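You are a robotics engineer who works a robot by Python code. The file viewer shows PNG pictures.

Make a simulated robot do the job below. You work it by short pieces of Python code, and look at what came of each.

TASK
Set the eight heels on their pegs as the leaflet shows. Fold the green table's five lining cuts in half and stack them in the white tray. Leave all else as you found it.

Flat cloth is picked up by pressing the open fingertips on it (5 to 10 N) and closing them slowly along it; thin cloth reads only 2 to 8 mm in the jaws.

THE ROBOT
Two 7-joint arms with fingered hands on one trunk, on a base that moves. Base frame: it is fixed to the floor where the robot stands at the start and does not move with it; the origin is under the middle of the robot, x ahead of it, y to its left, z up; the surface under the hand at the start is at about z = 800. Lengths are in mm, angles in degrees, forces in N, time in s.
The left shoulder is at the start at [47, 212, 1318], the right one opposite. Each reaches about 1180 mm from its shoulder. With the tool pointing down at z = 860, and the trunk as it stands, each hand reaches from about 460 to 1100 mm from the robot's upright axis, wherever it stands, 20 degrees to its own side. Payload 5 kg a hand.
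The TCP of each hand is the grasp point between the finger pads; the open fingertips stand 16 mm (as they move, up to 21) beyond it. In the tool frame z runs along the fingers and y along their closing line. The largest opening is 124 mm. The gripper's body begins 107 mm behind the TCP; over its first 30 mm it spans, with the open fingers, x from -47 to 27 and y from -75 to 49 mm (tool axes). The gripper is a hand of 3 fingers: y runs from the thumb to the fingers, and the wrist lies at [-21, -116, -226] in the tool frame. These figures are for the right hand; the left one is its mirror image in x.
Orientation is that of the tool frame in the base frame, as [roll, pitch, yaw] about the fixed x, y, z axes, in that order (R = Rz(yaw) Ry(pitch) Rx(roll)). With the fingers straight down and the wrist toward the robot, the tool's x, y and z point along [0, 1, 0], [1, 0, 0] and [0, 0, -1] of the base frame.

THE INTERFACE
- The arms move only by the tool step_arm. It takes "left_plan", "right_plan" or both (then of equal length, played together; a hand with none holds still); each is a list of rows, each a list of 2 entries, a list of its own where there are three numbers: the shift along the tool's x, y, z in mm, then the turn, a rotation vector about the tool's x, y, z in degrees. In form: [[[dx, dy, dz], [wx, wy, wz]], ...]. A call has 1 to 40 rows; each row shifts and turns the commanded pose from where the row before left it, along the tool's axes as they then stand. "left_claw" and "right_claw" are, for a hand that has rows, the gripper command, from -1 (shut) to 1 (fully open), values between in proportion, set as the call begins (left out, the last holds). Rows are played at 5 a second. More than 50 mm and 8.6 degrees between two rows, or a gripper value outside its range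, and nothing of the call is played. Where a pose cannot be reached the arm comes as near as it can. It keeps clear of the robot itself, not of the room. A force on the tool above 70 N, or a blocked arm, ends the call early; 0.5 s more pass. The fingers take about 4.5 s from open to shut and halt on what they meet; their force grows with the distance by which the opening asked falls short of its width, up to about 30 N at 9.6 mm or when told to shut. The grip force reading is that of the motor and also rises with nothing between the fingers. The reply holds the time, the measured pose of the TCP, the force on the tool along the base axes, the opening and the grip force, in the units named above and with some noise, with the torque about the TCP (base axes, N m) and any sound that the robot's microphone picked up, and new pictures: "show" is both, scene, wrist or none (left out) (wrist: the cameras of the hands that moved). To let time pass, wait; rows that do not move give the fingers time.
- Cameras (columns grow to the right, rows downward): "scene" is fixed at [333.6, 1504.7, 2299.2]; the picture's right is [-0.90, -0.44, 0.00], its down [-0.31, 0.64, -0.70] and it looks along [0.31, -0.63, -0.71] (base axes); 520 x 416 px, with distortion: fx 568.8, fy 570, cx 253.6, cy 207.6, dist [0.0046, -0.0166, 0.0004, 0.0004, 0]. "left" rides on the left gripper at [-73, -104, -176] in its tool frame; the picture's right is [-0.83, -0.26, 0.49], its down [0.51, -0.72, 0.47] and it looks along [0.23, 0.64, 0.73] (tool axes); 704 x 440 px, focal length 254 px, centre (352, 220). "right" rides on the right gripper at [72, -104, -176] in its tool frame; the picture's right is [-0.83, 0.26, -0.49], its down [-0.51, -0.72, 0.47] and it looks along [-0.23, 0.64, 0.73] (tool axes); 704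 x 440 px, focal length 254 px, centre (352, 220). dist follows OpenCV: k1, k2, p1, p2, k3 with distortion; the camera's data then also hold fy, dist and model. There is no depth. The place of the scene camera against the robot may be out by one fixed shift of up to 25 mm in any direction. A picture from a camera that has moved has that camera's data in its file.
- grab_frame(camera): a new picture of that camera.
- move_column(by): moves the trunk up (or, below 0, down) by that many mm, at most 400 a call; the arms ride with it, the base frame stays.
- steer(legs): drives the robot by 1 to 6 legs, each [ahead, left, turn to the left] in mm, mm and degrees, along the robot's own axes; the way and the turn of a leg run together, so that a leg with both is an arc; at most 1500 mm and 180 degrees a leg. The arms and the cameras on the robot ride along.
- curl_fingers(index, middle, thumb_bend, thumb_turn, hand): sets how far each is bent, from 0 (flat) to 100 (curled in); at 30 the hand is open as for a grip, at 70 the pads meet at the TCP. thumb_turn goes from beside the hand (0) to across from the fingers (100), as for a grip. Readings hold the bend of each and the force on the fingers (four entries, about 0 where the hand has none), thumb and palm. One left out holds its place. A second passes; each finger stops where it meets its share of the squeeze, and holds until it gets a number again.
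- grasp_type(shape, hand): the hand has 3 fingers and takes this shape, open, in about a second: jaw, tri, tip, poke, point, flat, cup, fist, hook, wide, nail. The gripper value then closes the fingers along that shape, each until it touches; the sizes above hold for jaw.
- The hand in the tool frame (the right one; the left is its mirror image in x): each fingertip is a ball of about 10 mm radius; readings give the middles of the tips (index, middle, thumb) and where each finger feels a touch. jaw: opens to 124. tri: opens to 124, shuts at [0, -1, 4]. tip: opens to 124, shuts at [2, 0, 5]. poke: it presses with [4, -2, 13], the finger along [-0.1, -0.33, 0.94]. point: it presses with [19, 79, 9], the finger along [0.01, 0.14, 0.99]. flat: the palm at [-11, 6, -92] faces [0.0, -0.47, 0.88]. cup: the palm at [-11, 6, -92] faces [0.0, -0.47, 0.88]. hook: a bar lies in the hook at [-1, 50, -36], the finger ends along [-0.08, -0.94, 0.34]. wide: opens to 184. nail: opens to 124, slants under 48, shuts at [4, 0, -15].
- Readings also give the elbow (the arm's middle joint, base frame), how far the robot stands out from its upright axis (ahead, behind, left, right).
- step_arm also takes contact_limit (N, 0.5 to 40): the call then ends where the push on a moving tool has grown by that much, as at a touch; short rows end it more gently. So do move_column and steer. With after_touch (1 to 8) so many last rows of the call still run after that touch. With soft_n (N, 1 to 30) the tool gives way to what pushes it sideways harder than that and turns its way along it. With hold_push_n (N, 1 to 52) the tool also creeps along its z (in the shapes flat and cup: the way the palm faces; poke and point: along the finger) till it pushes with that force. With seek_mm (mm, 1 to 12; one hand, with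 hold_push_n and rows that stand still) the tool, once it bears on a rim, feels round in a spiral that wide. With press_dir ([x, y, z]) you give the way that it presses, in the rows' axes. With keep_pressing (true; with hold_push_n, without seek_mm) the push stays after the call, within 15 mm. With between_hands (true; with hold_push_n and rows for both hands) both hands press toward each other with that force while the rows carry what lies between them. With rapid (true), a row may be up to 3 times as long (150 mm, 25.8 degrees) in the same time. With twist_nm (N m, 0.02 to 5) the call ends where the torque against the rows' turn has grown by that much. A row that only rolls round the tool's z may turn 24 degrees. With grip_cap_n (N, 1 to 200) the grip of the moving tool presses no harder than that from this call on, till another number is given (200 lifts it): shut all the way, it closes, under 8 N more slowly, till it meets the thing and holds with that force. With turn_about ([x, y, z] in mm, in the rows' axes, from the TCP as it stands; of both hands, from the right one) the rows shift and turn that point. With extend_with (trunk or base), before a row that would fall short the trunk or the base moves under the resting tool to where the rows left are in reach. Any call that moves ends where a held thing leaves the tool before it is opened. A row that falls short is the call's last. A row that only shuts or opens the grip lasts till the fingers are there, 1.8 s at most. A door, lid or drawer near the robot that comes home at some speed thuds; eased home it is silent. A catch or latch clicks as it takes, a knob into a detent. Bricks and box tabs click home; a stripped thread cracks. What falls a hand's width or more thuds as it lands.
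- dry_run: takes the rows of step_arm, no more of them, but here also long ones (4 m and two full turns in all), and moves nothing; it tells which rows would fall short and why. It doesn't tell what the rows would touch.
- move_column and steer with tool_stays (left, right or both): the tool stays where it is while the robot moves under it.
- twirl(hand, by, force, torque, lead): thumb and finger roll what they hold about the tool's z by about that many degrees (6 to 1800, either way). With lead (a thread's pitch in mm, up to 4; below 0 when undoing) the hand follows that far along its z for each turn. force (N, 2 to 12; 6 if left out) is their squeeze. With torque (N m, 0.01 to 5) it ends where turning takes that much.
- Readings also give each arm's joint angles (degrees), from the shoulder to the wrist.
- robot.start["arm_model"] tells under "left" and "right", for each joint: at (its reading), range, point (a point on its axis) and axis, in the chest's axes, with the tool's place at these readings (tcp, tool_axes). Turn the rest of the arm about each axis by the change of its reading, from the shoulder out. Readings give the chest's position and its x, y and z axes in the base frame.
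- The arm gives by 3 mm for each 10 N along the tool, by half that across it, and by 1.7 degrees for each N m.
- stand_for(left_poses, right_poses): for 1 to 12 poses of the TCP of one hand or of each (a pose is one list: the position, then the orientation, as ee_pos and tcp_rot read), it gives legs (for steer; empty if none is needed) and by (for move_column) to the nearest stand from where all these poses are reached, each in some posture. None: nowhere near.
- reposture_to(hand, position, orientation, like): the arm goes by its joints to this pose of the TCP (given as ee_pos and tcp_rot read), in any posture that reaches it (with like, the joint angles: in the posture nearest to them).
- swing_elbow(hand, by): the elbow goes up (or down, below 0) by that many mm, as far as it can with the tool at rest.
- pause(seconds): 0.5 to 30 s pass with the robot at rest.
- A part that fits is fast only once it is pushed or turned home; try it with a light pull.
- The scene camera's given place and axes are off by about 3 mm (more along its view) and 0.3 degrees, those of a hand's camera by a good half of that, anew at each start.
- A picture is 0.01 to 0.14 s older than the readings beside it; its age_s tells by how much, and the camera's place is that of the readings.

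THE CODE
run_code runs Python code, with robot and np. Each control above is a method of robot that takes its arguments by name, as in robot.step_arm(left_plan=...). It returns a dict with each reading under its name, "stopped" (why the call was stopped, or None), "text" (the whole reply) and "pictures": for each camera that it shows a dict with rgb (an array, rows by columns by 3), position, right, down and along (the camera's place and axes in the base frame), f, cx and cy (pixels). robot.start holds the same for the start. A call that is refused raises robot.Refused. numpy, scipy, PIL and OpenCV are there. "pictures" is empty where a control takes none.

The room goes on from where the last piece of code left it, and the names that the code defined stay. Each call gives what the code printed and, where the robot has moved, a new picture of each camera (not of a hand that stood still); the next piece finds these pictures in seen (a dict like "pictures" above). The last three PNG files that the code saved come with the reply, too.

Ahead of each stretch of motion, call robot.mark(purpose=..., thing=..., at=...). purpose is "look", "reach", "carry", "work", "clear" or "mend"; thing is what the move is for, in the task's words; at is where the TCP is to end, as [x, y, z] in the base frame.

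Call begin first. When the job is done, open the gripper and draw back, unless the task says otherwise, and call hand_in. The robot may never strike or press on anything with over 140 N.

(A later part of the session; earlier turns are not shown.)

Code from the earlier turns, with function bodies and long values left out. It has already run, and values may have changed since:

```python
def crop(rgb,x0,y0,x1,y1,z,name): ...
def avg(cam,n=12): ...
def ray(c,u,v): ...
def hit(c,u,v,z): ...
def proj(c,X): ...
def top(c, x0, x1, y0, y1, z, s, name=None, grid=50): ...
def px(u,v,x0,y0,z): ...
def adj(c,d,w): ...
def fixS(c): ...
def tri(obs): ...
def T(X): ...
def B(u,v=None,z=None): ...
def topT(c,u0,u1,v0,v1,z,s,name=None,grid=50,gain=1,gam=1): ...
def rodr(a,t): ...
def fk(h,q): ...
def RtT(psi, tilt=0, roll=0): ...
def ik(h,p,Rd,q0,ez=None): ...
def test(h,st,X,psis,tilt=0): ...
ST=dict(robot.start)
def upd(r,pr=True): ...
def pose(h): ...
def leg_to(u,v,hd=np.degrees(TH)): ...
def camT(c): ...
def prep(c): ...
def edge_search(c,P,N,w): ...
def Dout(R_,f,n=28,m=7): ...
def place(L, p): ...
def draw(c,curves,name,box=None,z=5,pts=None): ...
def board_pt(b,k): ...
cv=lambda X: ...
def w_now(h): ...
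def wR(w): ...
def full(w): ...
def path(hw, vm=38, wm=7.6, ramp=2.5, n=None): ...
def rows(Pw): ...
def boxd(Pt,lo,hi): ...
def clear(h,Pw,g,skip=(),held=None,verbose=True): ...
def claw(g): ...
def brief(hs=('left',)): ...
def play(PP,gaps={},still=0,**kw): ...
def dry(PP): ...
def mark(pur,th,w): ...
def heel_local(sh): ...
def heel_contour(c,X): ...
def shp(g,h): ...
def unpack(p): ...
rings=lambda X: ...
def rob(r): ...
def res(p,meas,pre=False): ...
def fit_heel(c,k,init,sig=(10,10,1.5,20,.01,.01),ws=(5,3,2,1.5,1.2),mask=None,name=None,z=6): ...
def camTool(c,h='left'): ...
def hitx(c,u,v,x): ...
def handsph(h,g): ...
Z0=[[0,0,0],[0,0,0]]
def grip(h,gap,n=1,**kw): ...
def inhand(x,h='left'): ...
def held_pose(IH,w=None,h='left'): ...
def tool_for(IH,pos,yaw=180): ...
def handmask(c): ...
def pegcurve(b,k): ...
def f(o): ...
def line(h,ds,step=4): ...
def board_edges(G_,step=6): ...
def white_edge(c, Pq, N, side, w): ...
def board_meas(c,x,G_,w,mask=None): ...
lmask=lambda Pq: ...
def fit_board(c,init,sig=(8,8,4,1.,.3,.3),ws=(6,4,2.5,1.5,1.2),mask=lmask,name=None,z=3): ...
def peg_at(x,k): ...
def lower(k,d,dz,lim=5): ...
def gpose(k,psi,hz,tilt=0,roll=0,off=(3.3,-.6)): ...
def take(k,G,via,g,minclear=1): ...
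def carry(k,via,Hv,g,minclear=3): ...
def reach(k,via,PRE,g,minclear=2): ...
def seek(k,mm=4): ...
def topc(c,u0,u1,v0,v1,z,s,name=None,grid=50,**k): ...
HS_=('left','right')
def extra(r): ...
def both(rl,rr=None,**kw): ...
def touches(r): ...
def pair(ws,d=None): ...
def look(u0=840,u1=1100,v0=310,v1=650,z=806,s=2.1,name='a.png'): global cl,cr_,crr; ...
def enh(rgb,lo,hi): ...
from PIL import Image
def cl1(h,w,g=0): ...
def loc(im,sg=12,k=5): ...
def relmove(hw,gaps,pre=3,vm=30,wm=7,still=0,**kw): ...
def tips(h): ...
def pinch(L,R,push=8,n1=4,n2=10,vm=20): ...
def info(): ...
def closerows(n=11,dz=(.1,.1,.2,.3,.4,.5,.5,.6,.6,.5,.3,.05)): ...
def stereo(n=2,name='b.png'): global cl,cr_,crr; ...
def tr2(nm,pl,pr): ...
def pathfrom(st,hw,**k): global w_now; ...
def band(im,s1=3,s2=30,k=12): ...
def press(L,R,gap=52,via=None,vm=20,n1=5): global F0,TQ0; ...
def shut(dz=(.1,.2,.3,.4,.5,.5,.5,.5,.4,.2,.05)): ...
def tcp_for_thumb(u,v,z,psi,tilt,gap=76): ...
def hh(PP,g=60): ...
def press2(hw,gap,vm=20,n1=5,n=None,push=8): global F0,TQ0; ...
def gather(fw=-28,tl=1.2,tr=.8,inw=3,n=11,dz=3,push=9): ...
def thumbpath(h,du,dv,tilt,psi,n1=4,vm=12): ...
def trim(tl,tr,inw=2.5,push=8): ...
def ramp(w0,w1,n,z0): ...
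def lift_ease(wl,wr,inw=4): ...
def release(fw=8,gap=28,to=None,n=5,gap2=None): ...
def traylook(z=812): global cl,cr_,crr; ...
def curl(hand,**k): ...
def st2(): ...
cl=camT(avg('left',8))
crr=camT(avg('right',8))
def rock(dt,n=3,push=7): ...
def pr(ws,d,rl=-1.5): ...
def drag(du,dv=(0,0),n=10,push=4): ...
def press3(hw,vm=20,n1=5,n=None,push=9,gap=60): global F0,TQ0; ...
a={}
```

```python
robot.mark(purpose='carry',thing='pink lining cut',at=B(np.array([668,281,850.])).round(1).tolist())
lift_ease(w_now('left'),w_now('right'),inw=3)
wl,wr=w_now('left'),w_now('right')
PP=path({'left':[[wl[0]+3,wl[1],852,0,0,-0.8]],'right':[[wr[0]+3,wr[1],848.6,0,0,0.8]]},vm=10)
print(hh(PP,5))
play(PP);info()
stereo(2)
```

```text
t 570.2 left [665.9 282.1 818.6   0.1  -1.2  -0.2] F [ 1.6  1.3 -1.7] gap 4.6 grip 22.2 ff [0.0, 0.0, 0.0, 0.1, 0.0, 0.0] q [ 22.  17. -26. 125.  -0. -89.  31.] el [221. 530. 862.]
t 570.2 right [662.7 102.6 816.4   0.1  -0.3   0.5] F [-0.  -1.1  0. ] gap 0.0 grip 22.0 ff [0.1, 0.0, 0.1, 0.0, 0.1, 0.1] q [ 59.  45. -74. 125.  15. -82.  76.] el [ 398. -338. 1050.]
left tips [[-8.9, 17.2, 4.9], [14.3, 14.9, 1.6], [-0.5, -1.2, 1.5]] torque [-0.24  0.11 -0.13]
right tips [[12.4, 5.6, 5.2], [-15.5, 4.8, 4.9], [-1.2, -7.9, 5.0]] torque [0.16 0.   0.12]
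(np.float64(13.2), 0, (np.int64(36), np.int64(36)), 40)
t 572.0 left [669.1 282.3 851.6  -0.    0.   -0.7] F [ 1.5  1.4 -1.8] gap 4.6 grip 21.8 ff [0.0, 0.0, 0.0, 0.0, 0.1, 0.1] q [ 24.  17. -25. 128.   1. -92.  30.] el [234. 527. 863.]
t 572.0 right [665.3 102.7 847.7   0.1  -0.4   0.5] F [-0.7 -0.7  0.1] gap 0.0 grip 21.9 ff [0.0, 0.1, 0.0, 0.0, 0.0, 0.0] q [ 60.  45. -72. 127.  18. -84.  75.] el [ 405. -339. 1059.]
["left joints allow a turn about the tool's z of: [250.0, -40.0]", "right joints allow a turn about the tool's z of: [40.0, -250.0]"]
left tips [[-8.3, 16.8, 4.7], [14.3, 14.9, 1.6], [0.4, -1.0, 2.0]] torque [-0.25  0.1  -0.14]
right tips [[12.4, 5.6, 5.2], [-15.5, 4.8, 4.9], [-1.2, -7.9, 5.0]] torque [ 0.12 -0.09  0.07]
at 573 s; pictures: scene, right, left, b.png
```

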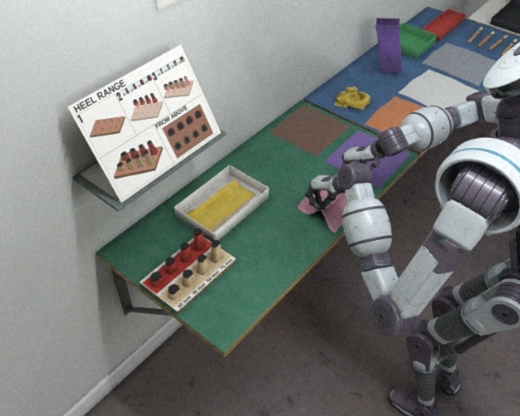

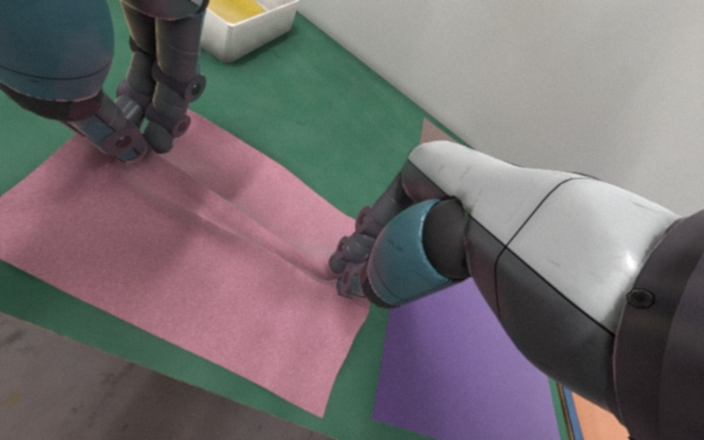

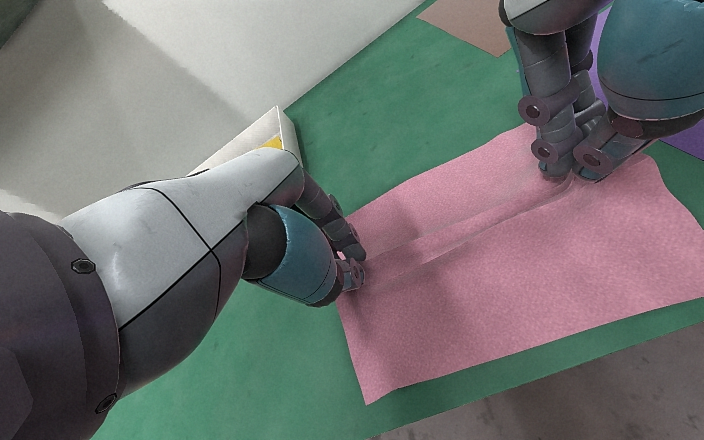

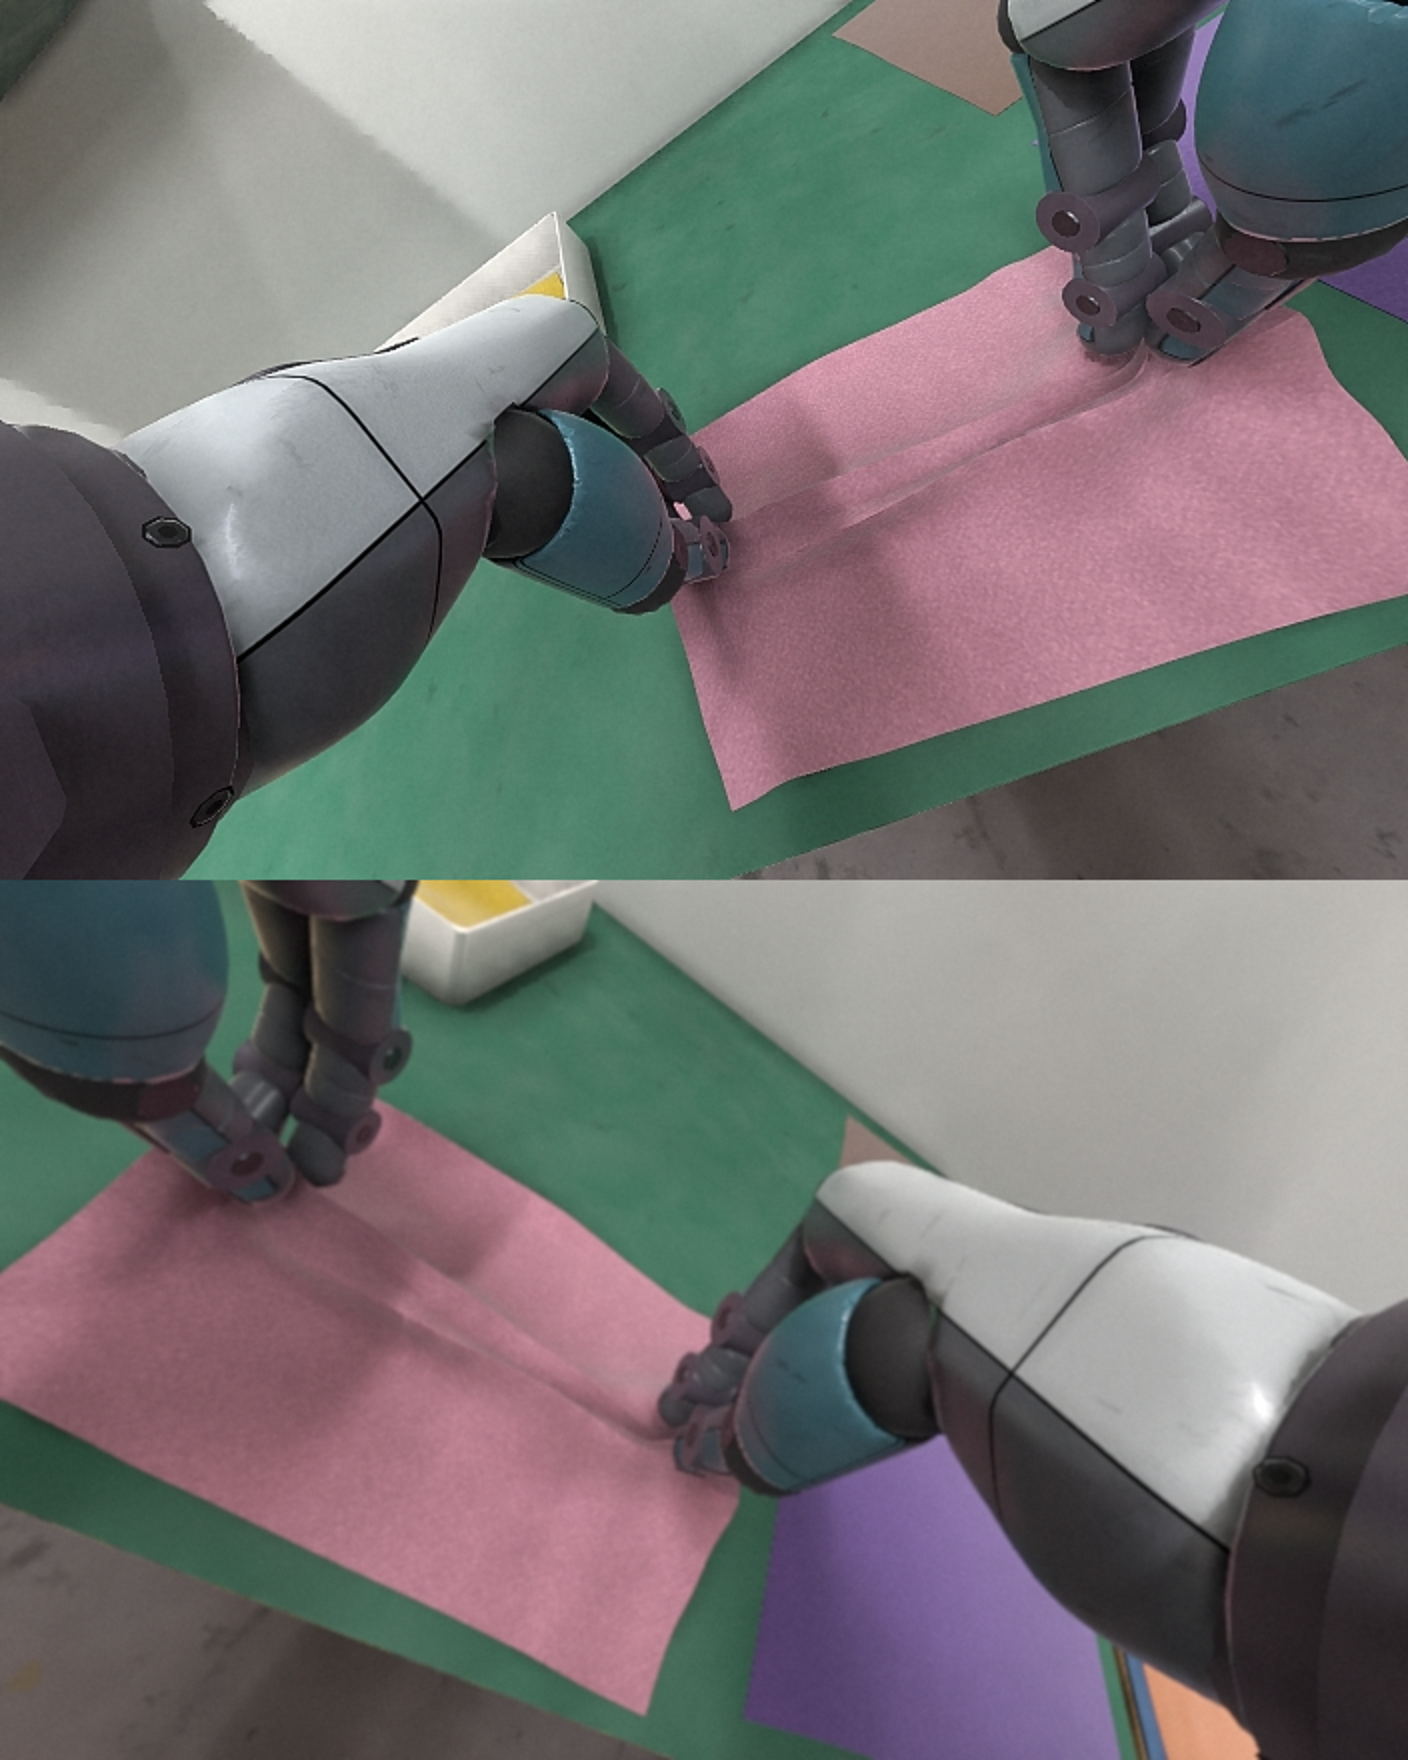

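```python
D_RL=np.array([-3.3,-183.0,-3.4])
ws=[[676,284,905,0,0,0],[700,300,958,0,0,0]]
PP=path(pr(ws,D_RL,-0.6),vm=20)
for h in PP: clear(h,PP[h],5)
print(hh(PP,5))
robot.mark(purpose='carry',thing='pink lining cut',at=B(np.array([1008,578,836.])).round(1).tolist())
play(PP);info()
stereo(2)
```

```text
left 9 rows; ik err 0.0; q [  35.   16.  -21.  130.    7. -105.   27.] 
right 9 rows; ik err 0.0; q [ 69.  43. -66. 129.  29. -93.  72.] hand-table 31@0;
(np.float64(15.0), 0, (np.int64(36), np.int64(36)), 40)
t 575.4 left [700.3 299.9 957.9  -0.1  -0.1  -0.6] F [ 1.6  1.1 -1.8] gap 4.6 grip 22.0 ff [0.0, 0.1, 0.1, 0.1, 0.0, 0.1] q [  35.   15.  -21.  130.    7. -105.   27.] el [321. 515. 883.]
t 575.4 right [696.4 116.6 954.5   0.1  -0.    0.8] F [-0.6 -0.7 -0.1] gap 0.0 grip 21.5 ff [0.1, 0.0, 0.0, 0.1, 0.0, 0.0] q [ 69.  43. -67. 129.  29. -92.  73.] el [ 454. -324. 1095.]
["left joints allow a turn about the tool's z of: [250.0, -40.0]", "right joints allow a turn about the tool's z of: [80.0, -250.0]"]
left tips [[-8.3, 16.8, 4.7], [14.3, 14.9, 1.6], [0.4, -1.0, 2.0]] torque [-0.22  0.11 -0.13]
right tips [[12.4, 5.6, 5.2], [-15.5, 4.8, 4.9], [-1.2, -7.9, 5.0]] torque [ 0.12 -0.08  0.08]
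at 576 s; pictures: scene, right, left, b.png
```

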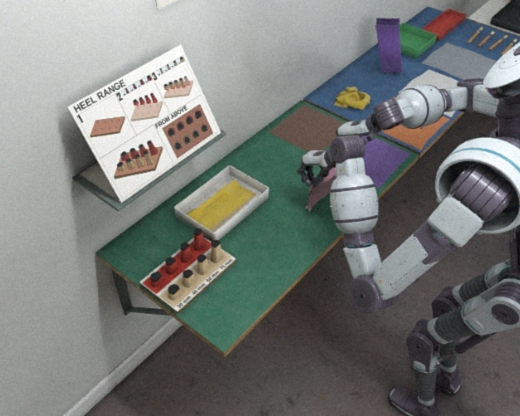

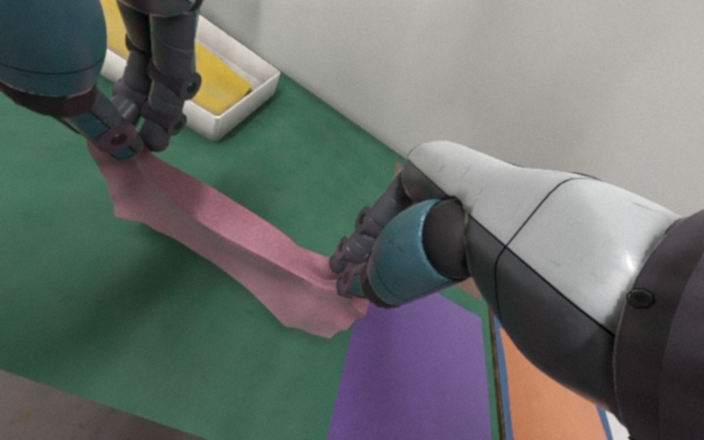

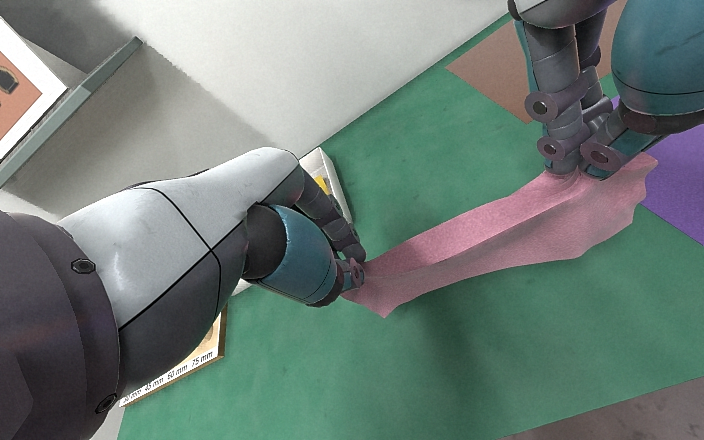

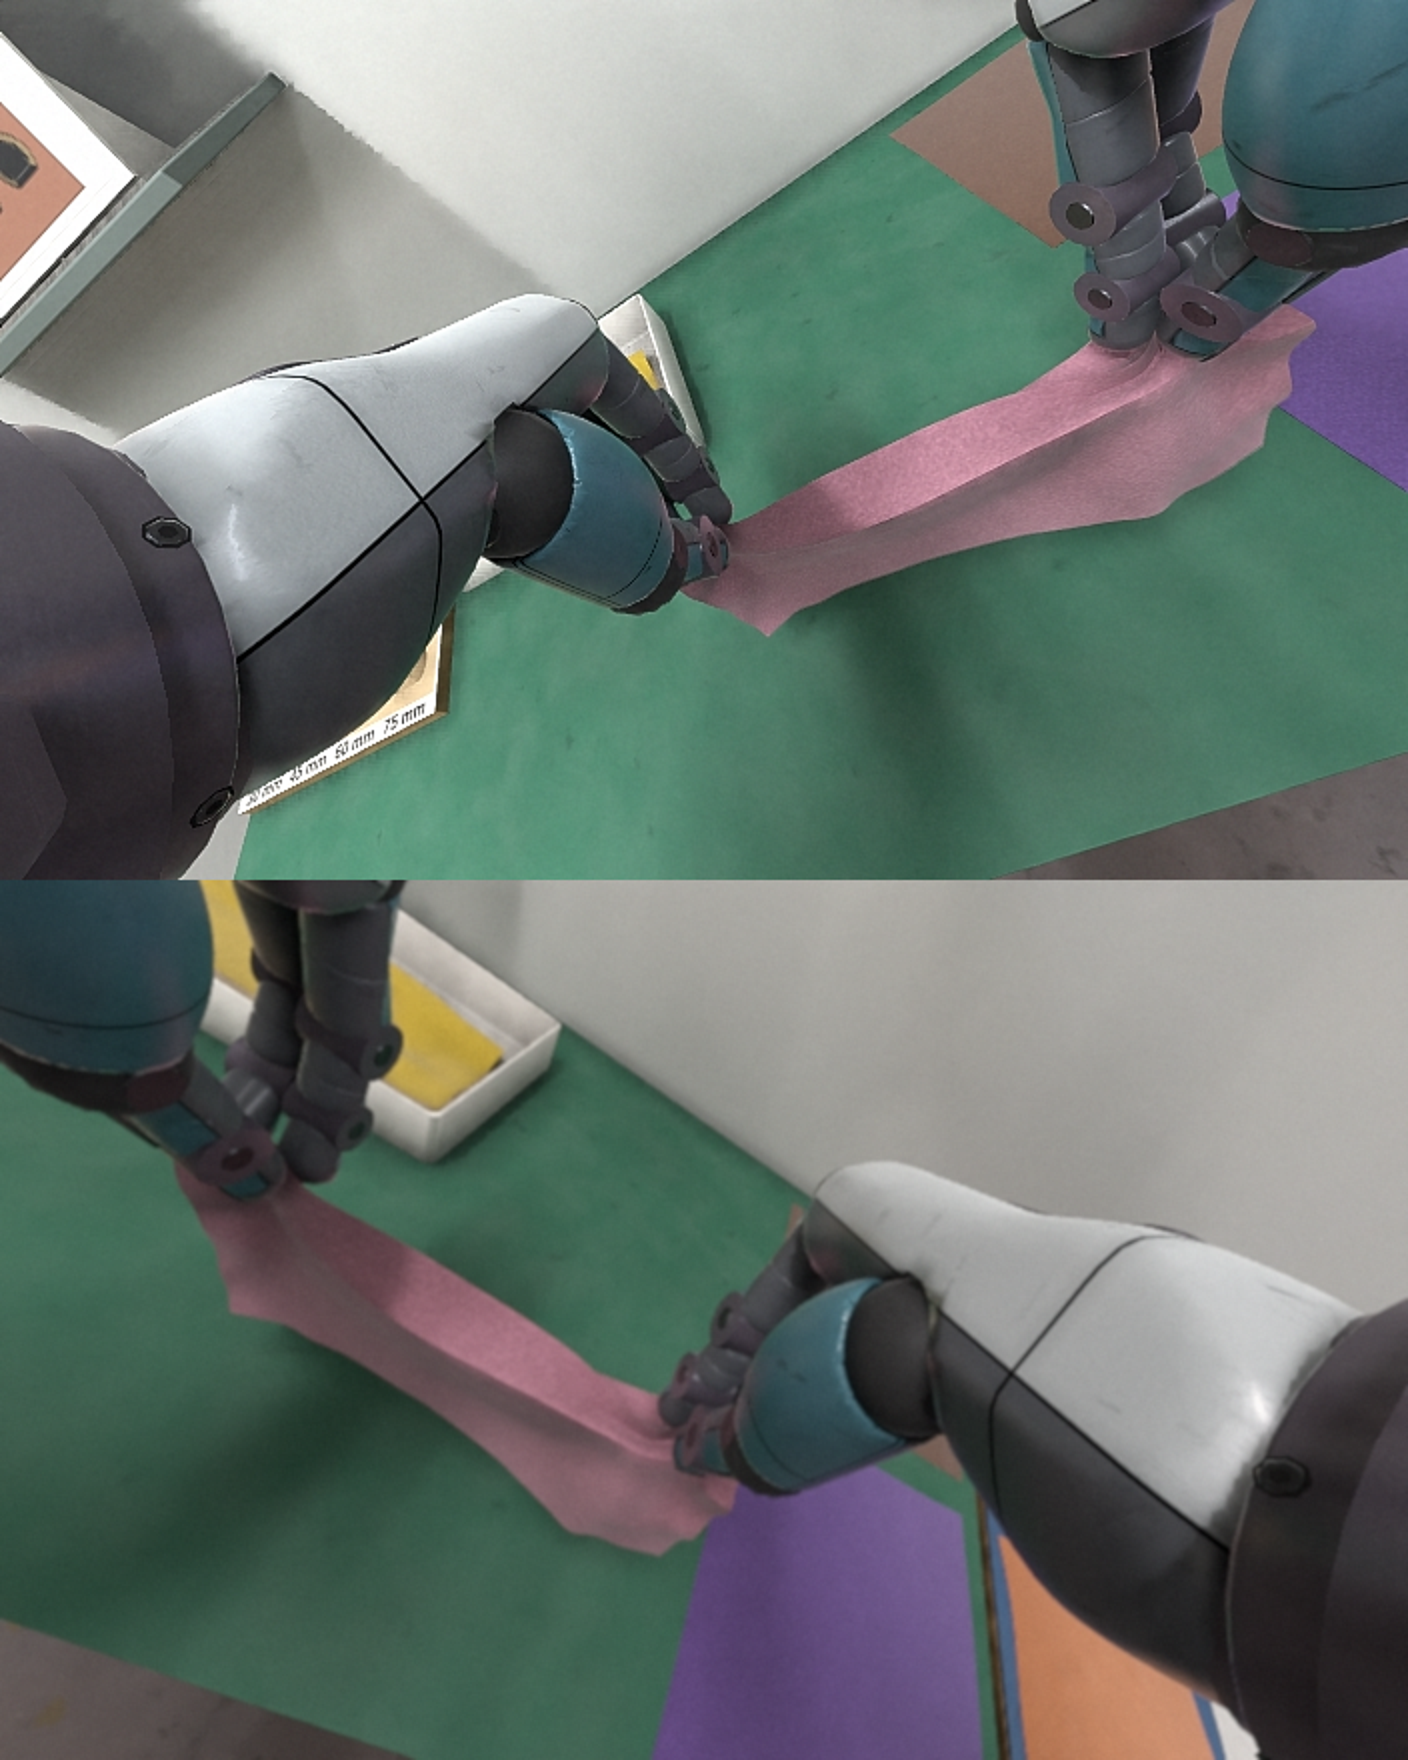

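```python
tr2('NLcorner',(769,635),(232,1310))
tr2('NR a',(1265,445),(660,1555))
tr2('NR b',(1160,515),(570,1533))
tr2('NR c',(1291,395),(700,1533))
tr2('NR d',(1314,322),(736,1500))
tr2('near crest shadow',(865,528),(400,1345))
tr2('far crest shadow',(812,478),(420,1250))
sc=fixS(avg('scene',10))
crop(sc['rgb'],280,130,370,230,10,'a.png')
A=enh(cl['rgb'][140:330,330:680],60,220);Bq=enh(crr['rgb'][130:350,70:420],40,200)
Image.fromarray(np.vstack([A,Bq])).resize((350*4,410*4),Image.BICUBIC).save('b.png')
```

```text
NLcorner [705.9 331.8 814. ] [0.72, 0.92]
NR a [683.1  58.3 821.2] [1.66, 1.28]
NR b [673.2 115.6 822.4] [1.12, 0.95]
NR c [689.3  55.  859.9] [4.91, 3.79]
NR d [687.   71.4 925.4] [5.82, 4.41]
near crest shadow [711.7 242.3 869.6] [3.2, 3.4]
far crest shadow [732.4 251.2 914.5] [1.12, 1.25]
at 576 s; pictures: a.png, b.png
```

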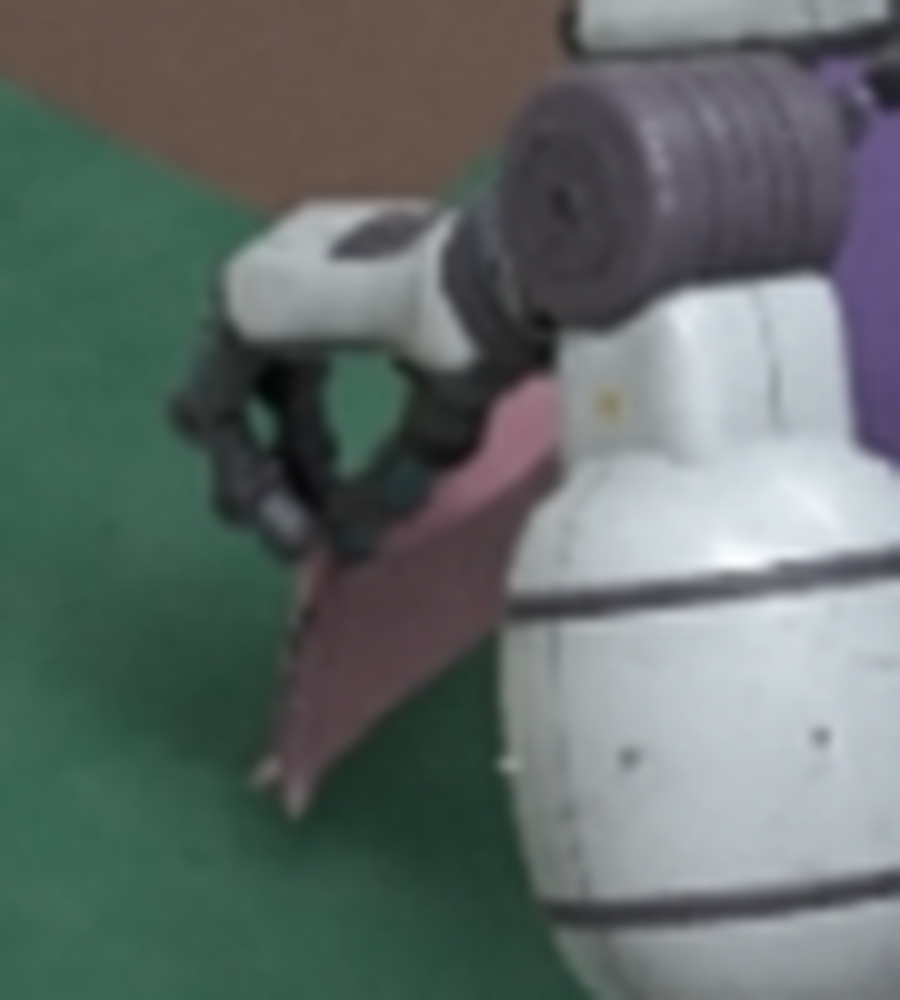

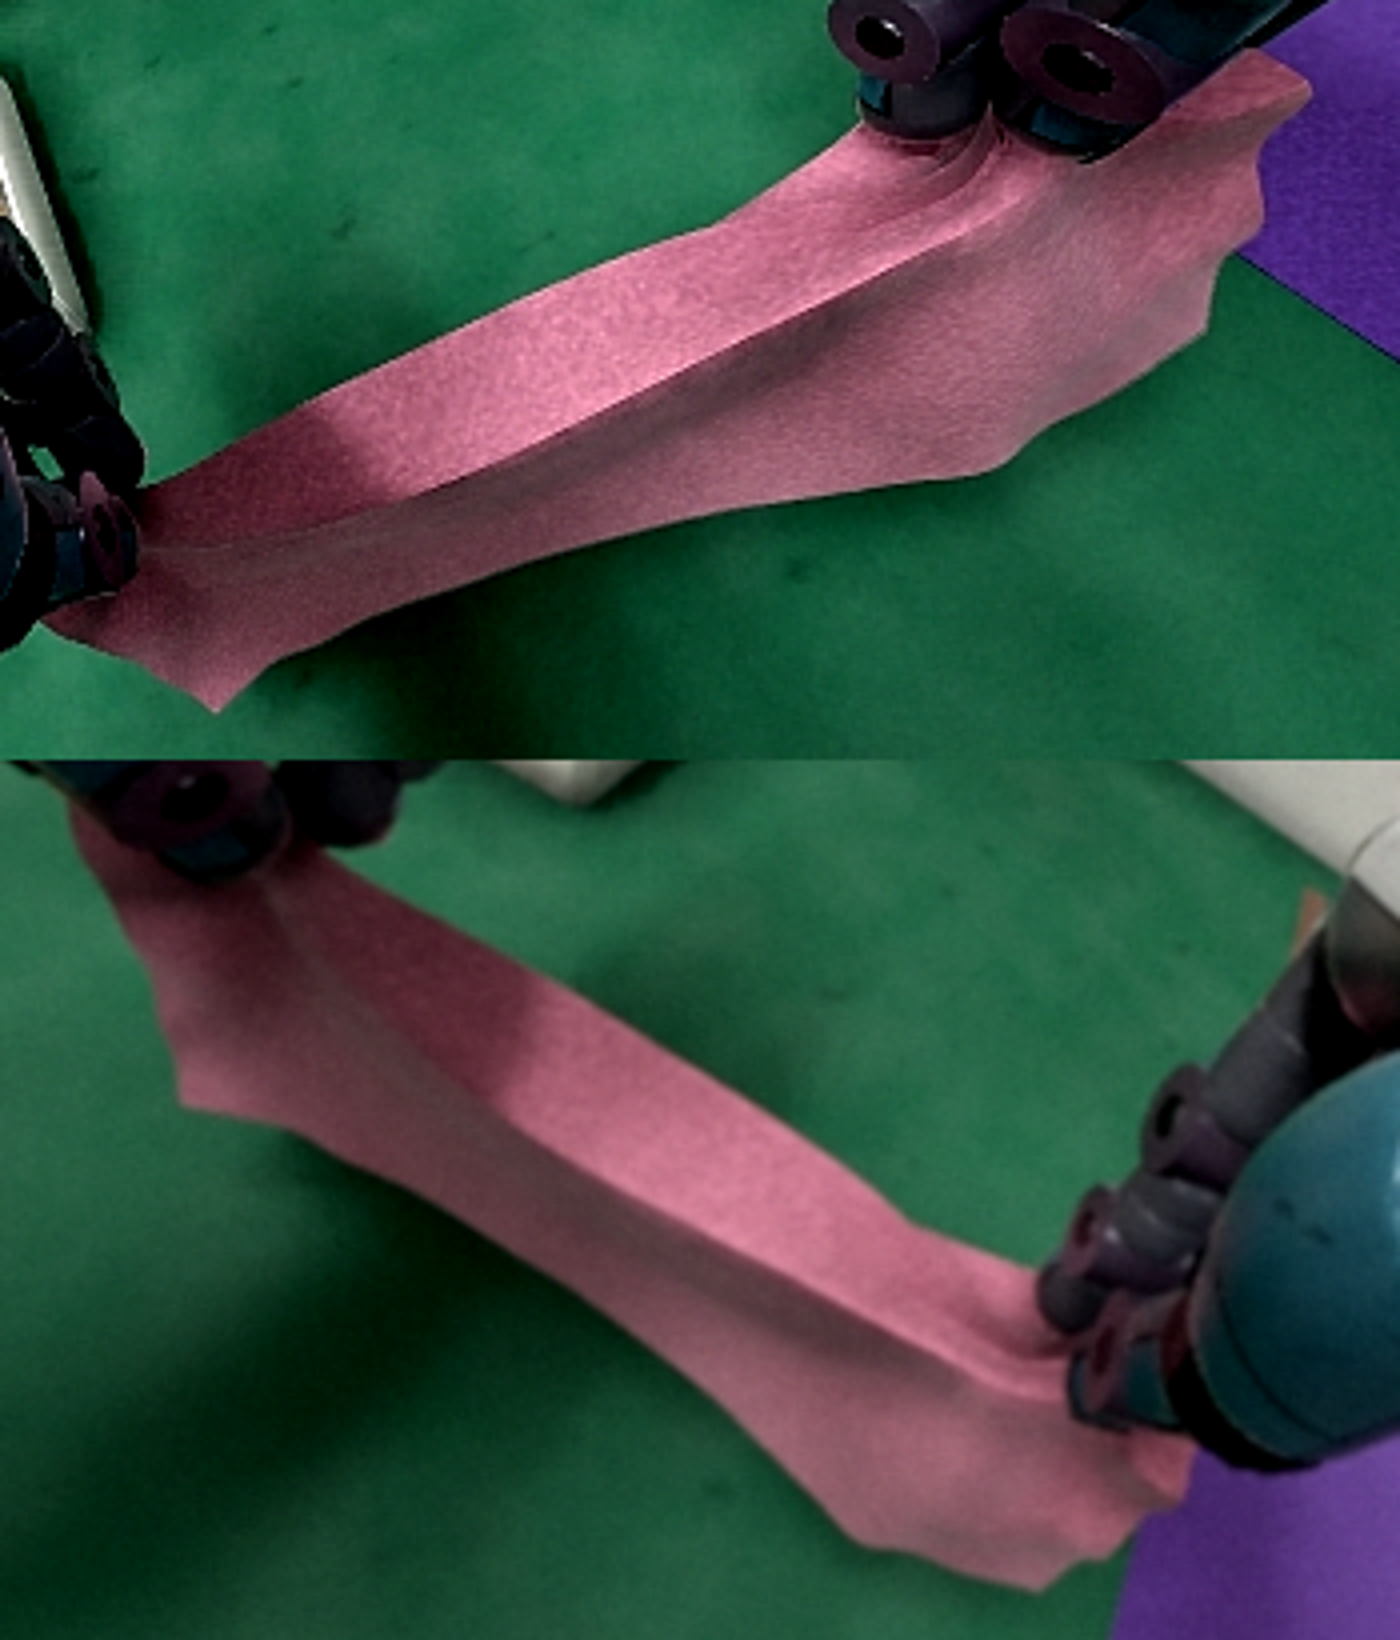

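```python
ws=[[760,420,998,0,0,0],[845,565,1002,0,0,0],[893,584,996,0,0,0],[906,584,965,0,0,0]]
PP=path(pr(ws,D_RL,-0.6),vm=28)
for h in PP: clear(h,PP[h],5)
print(hh(PP,5))
dry(PP)
ws2=[[922,584,938,0,0,0],[950,584,912,0,0,0],[985,584,880,0,0,0],[1020,584,838,0,0,0]]
P2=pathfrom({h:PP[h][-1] for h in PP},pr(ws2,D_RL,-0.6),vm=14)
for h in P2: clear(h,P2[h],5); clear(h,P2[h][-1:],32)
```

```text
left 17 rows; ik err 0.0; q [ 49.  27.  -1.  95.  27. -87.   4.] hand-shelf 29@15;
right 17 rows; ik err 0.0; q [ 83.   3. -71.  79.  27. -85.  67.] 
(np.float64(18.2), 6, (np.int64(36), np.int64(36)), 40)
every row is in reach
left fingertips at the last pose, as now bent (base frame): [[1037.0, 328.0, 959.0], [1040.0, 351.0, 962.0], [1021.0, 341.0, 962.0]]
right fingertips at the last pose, as now bent (base frame): [[982.0, 174.0, 957.0], [976.0, 148.0, 959.0], [967.0, 165.0, 958.0]]
left 15 rows; ik err 0.0; q [ 57.  22.  -7.  65.  24. -66.  -3.] hand-tray 7@15; hand-table 22@15;
left 0 rows; ik err 0.0; q [ 57.  23.  -9.  65.  25. -66.  -2.] hand-tray -3@0; hand-table 22@0;
right 15 rows; ik err 0.0; q [ 82.  -8. -72.  43.  27. -61.  57.] hand-tray 7@15; hand-table 18@15;
right 0 rows; ik err 0.0; q [ 82.  -8. -71.  43.  26. -61.  57.] hand-tray -1@0; hand-table 18@0;
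at 576 s; pictures: scene
```

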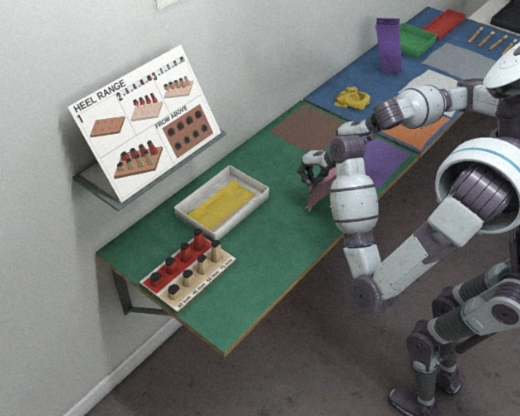

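```python
robot.mark(purpose='carry',thing='pink lining cut',at=B(np.array([1022,584,840.])).round(1).tolist())
play(PP);info()
stereo(2)
```

```text
t 579.8 left [905.4 584.  963.8  -0.1   0.1  -0.8] F [ 1.7  1.2 -1.8] gap 4.6 grip 21.6 ff [0.0, 0.0, 0.0, 0.0, 0.0, 0.1] q [ 48.  28.  -2.  95.  28. -86.   4.] el [404. 623. 971.]
t 579.8 right [903.1 400.6 962.2   0.1   0.2   0.6] F [-0.1 -0.3  0.2] gap 0.0 grip 21.0 ff [0.0, 0.0, 0.0, 0.1, 0.1, 0.1] q [ 83.   3. -71.  79.  27. -85.  66.] el [ 595.  -18. 1122.]
["left joints allow a turn about the tool's z of: [180.0, -40.0]", "right joints allow a turn about the tool's z of: [90.0, -130.0]"]
left tips [[-8.3, 16.8, 4.7], [14.3, 14.9, 1.6], [0.0, 0.2, 2.3]] torque [-0.25  0.13 -0.14]
right tips [[12.4, 5.6, 5.2], [-15.5, 4.8, 4.9], [-2.8, -7.9, 5.0]] torque [ 0.09 -0.01  0.08]
at 580 s; pictures: scene, right, left, b.png
```

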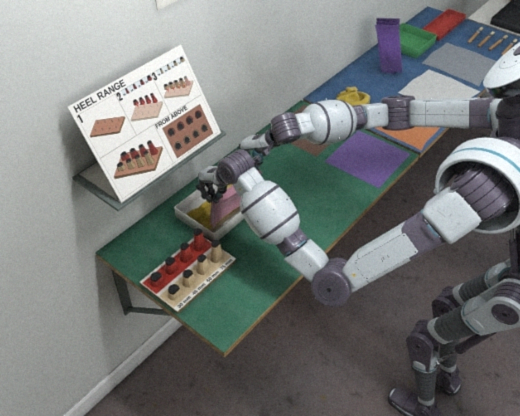

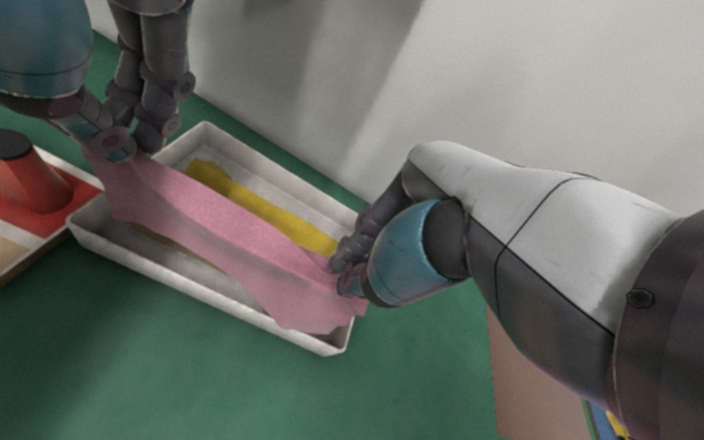

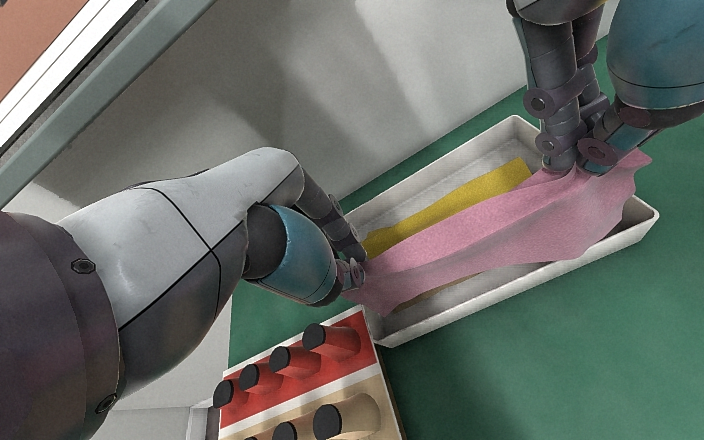

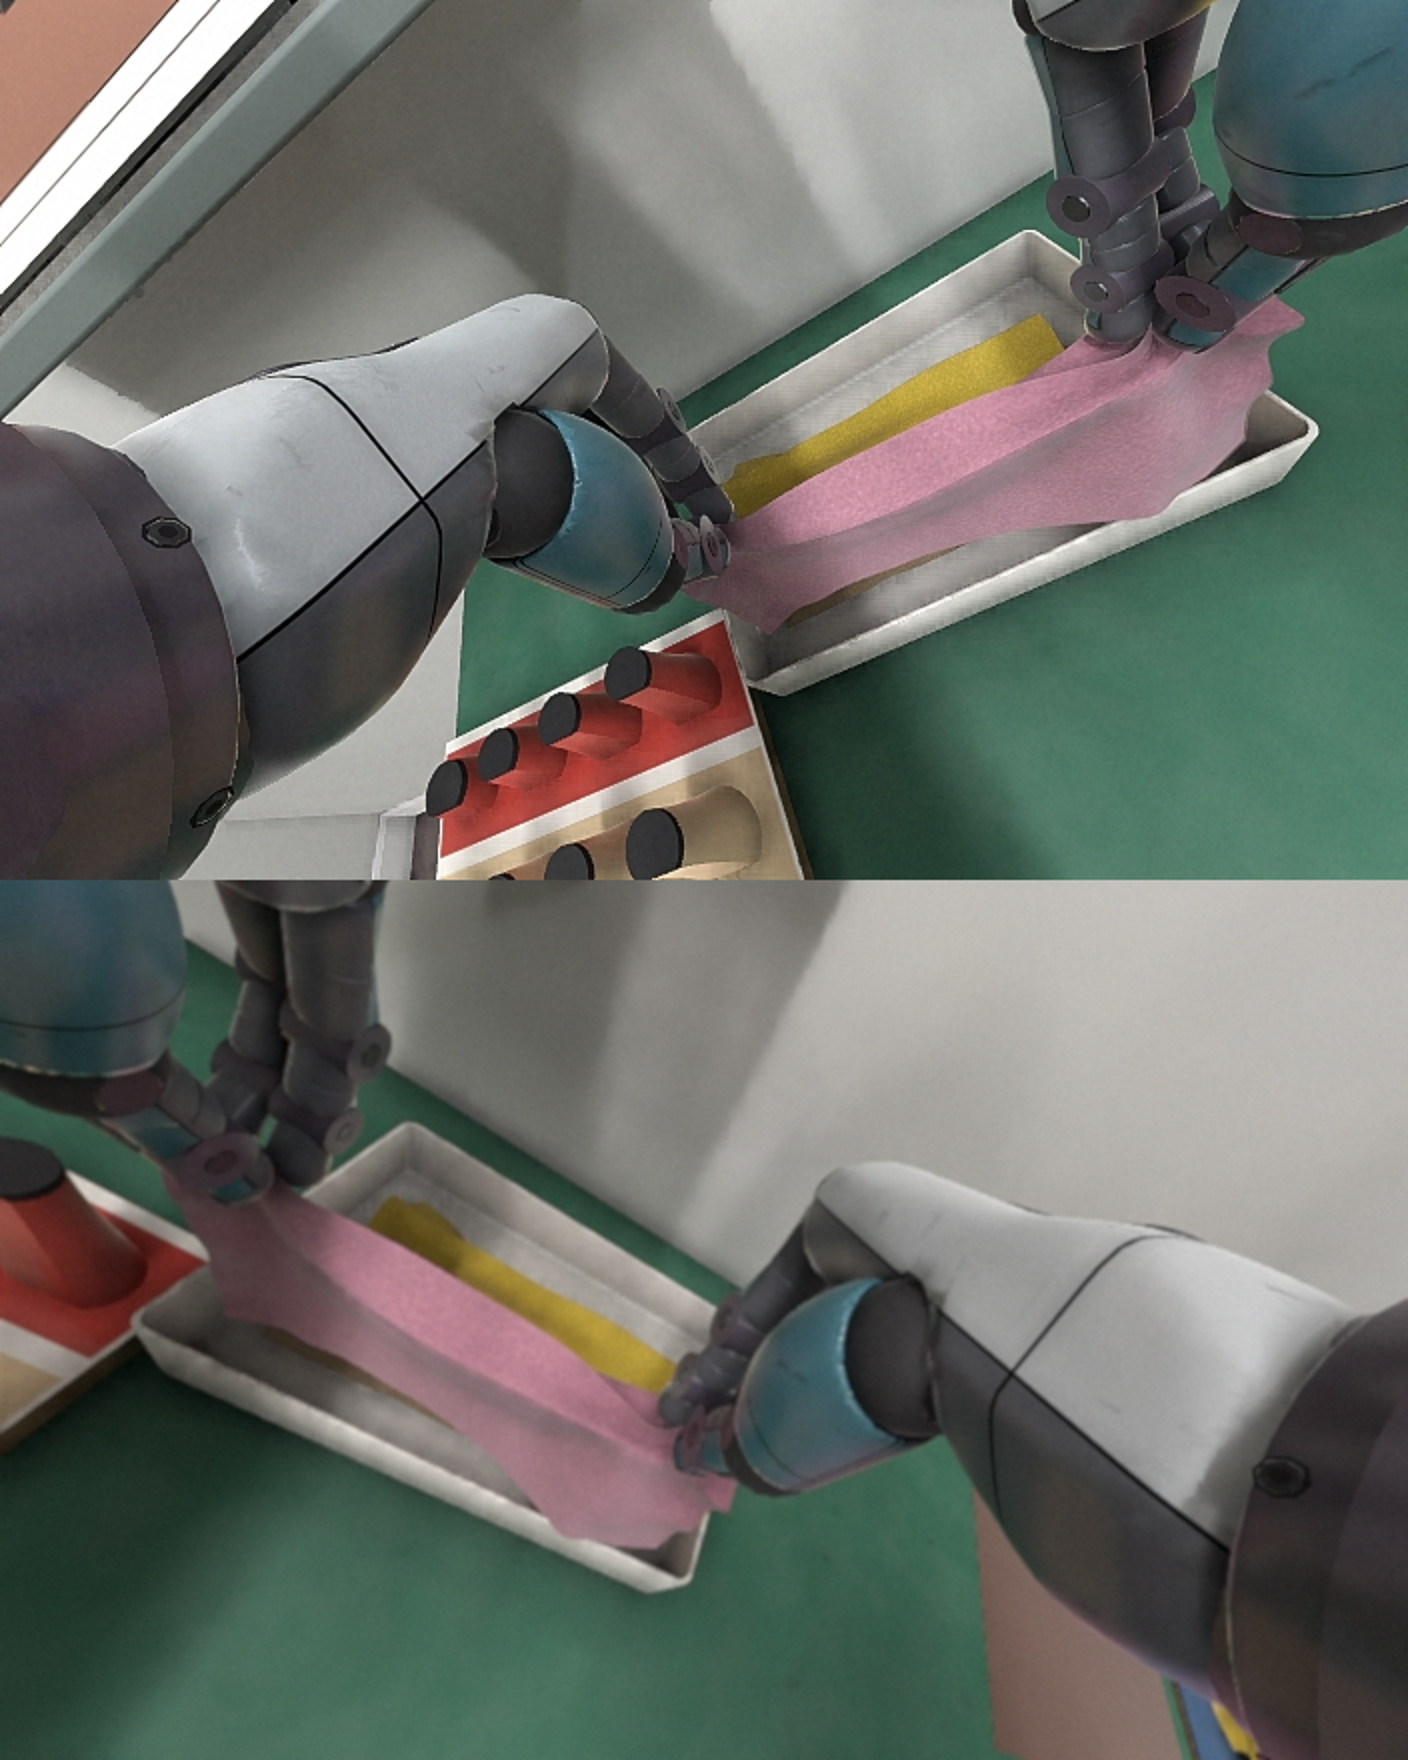

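```python
tr2('NL',(772,634),(232,1315))
tr2('NR a',(1246,442),(655,1549))
tr2('NR b',(1158,516),(566,1536))
tr2('tray NR rim',(1318,428),(690,1583))
tr2('tray NL rim',(757,685),(135,1322))
tr2('tray FR rim',(1030,232),(742,1322))
tr2('tray FL rim',(640,445),(408,1124))
A=enh(cl['rgb'][180:300,520:680],30,220);Bq=enh(crr['rgb'][260:380,220:380],30,200)
Image.fromarray(np.vstack([A,Bq])).resize((160*7,240*7),Image.BICUBIC).save('b.png')
```

```text
NL [911.4 613.5 820.6] [0.83, 1.08]
NR a [895.3 343.5 822. ] [1.14, 0.89]
NR b [879.3 400.  827.3] [1.03, 0.88]
tray NR rim [894.2 300.6 792.9] [0.42, 0.3]
tray NL rim [878.7 621.7 853.2] [1.07, 1.51]
tray FR rim [1029.3  362.4  896.1] [2.68, 2.27]
tray FL rim [1283.1  751.6  637.5] [4.53, 5.69]
at 580 s; pictures: b.png
```

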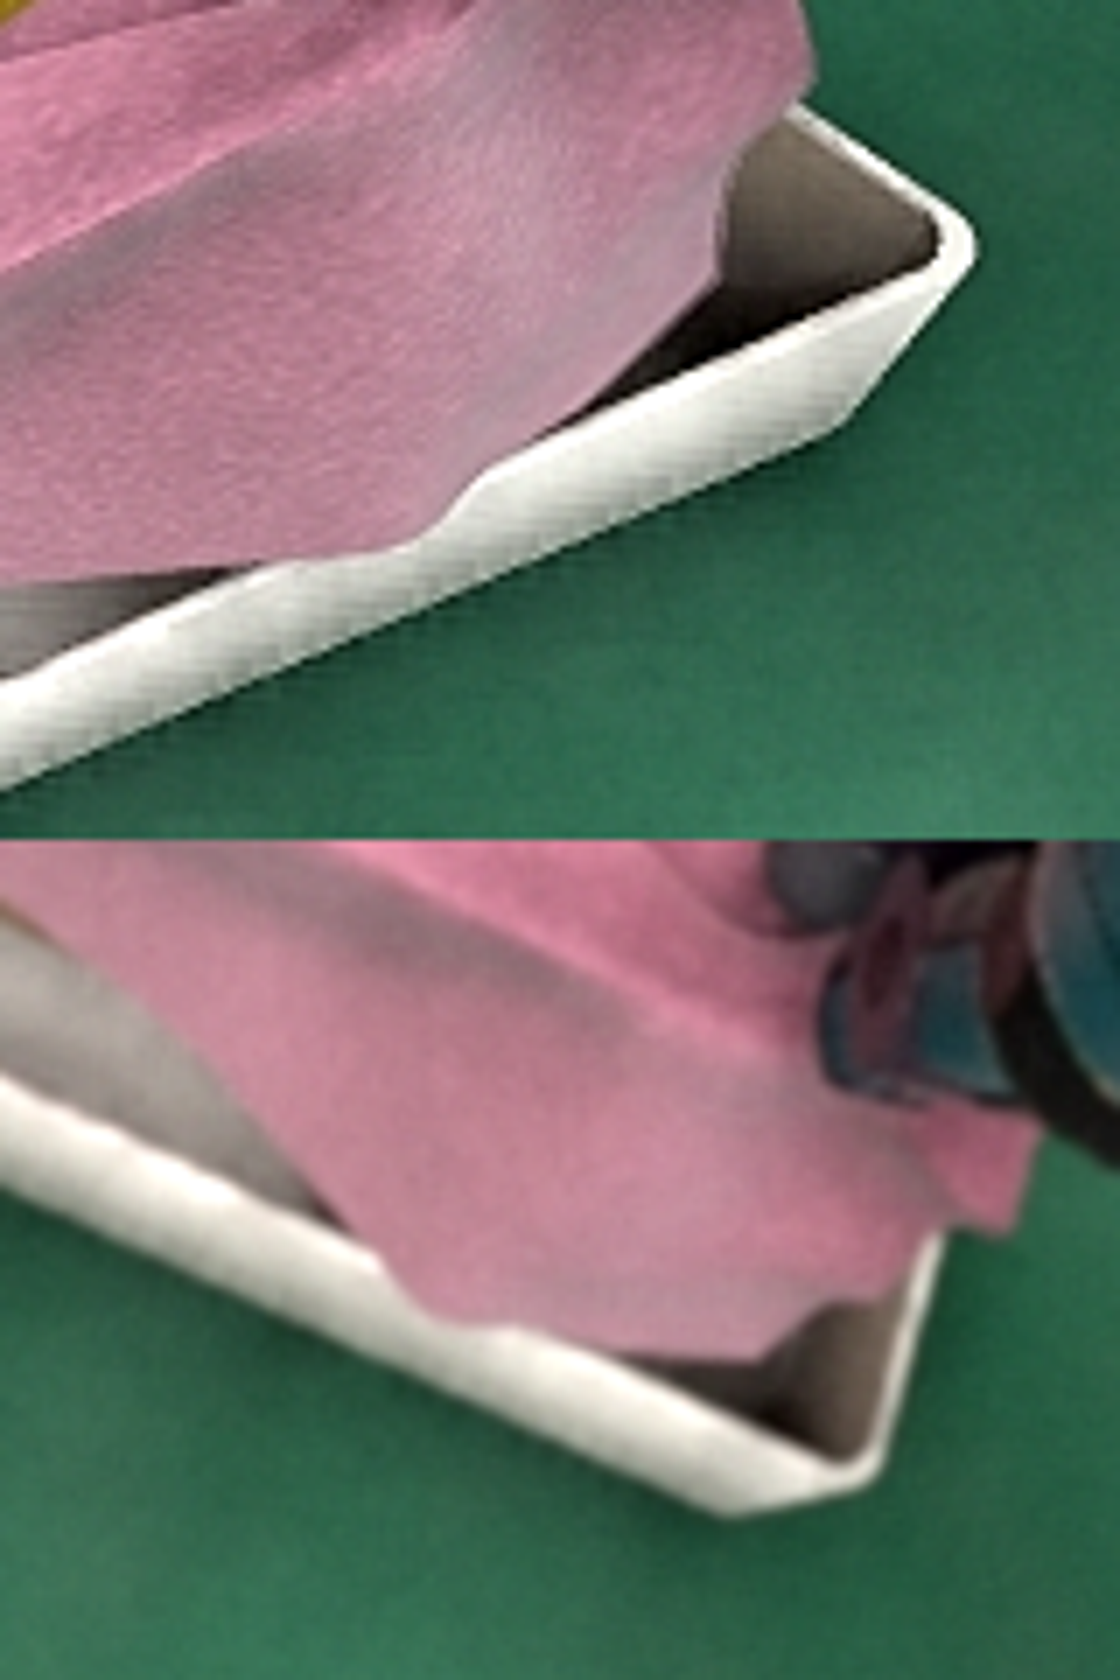

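```python
ws=[[908,584,994,0,2,0],[921,584,992,0,4,0],[921,584,962,0,5,0]]
PP=path(pr(ws,D_RL,-0.6),vm=14)
for h in PP: clear(h,PP[h],5)
robot.mark(purpose='mend',thing='pink lining cut',at=B(np.array([921,584,962.])).round(1).tolist())
play(PP);info()
stereo(2)
```

```text
left 8 rows; ik err 0.0; q [ 47.  27.  -1.  95.  27. -81.   4.] hand-shelf 18@4;
right 8 rows; ik err 0.0; q [ 82.   4. -72.  79.  22. -83.  68.] 
t 582.2 left [920.7 584.2 962.2  -0.1   4.8  -0.4] F [ 1.2  1.2 -1.6] gap 4.6 grip 21.7 ff [0.0, 0.0, 0.0, 0.0, 0.1, 0.1] q [ 47.  27.  -1.  95.  27. -81.   4.] el [397. 619. 965.]
t 582.2 right [917.8 401.5 958.3  -0.    4.9   0.7] F [-0.1 -0.8  0. ] gap 0.0 grip 21.9 ff [0.0, 0.0, 0.1, 0.0, 0.0, 0.1] q [ 82.   4. -72.  79.  22. -82.  68.] el [ 594.  -20. 1120.]
["left joints allow a turn about the tool's z of: [180.0, -40.0]", "right joints allow a turn about the tool's z of: [50.0, -130.0]"]
left tips [[-8.3, 16.8, 4.7], [14.3, 14.9, 1.6], [0.0, 0.2, 2.3]] torque [-0.23  0.06 -0.15]
right tips [[12.4, 5.6, 5.2], [-15.5, 4.8, 4.9], [-2.8, -7.9, 5.0]] torque [ 0.16 -0.01  0.12]
at 583 s; pictures: scene, right, left, b.png
```

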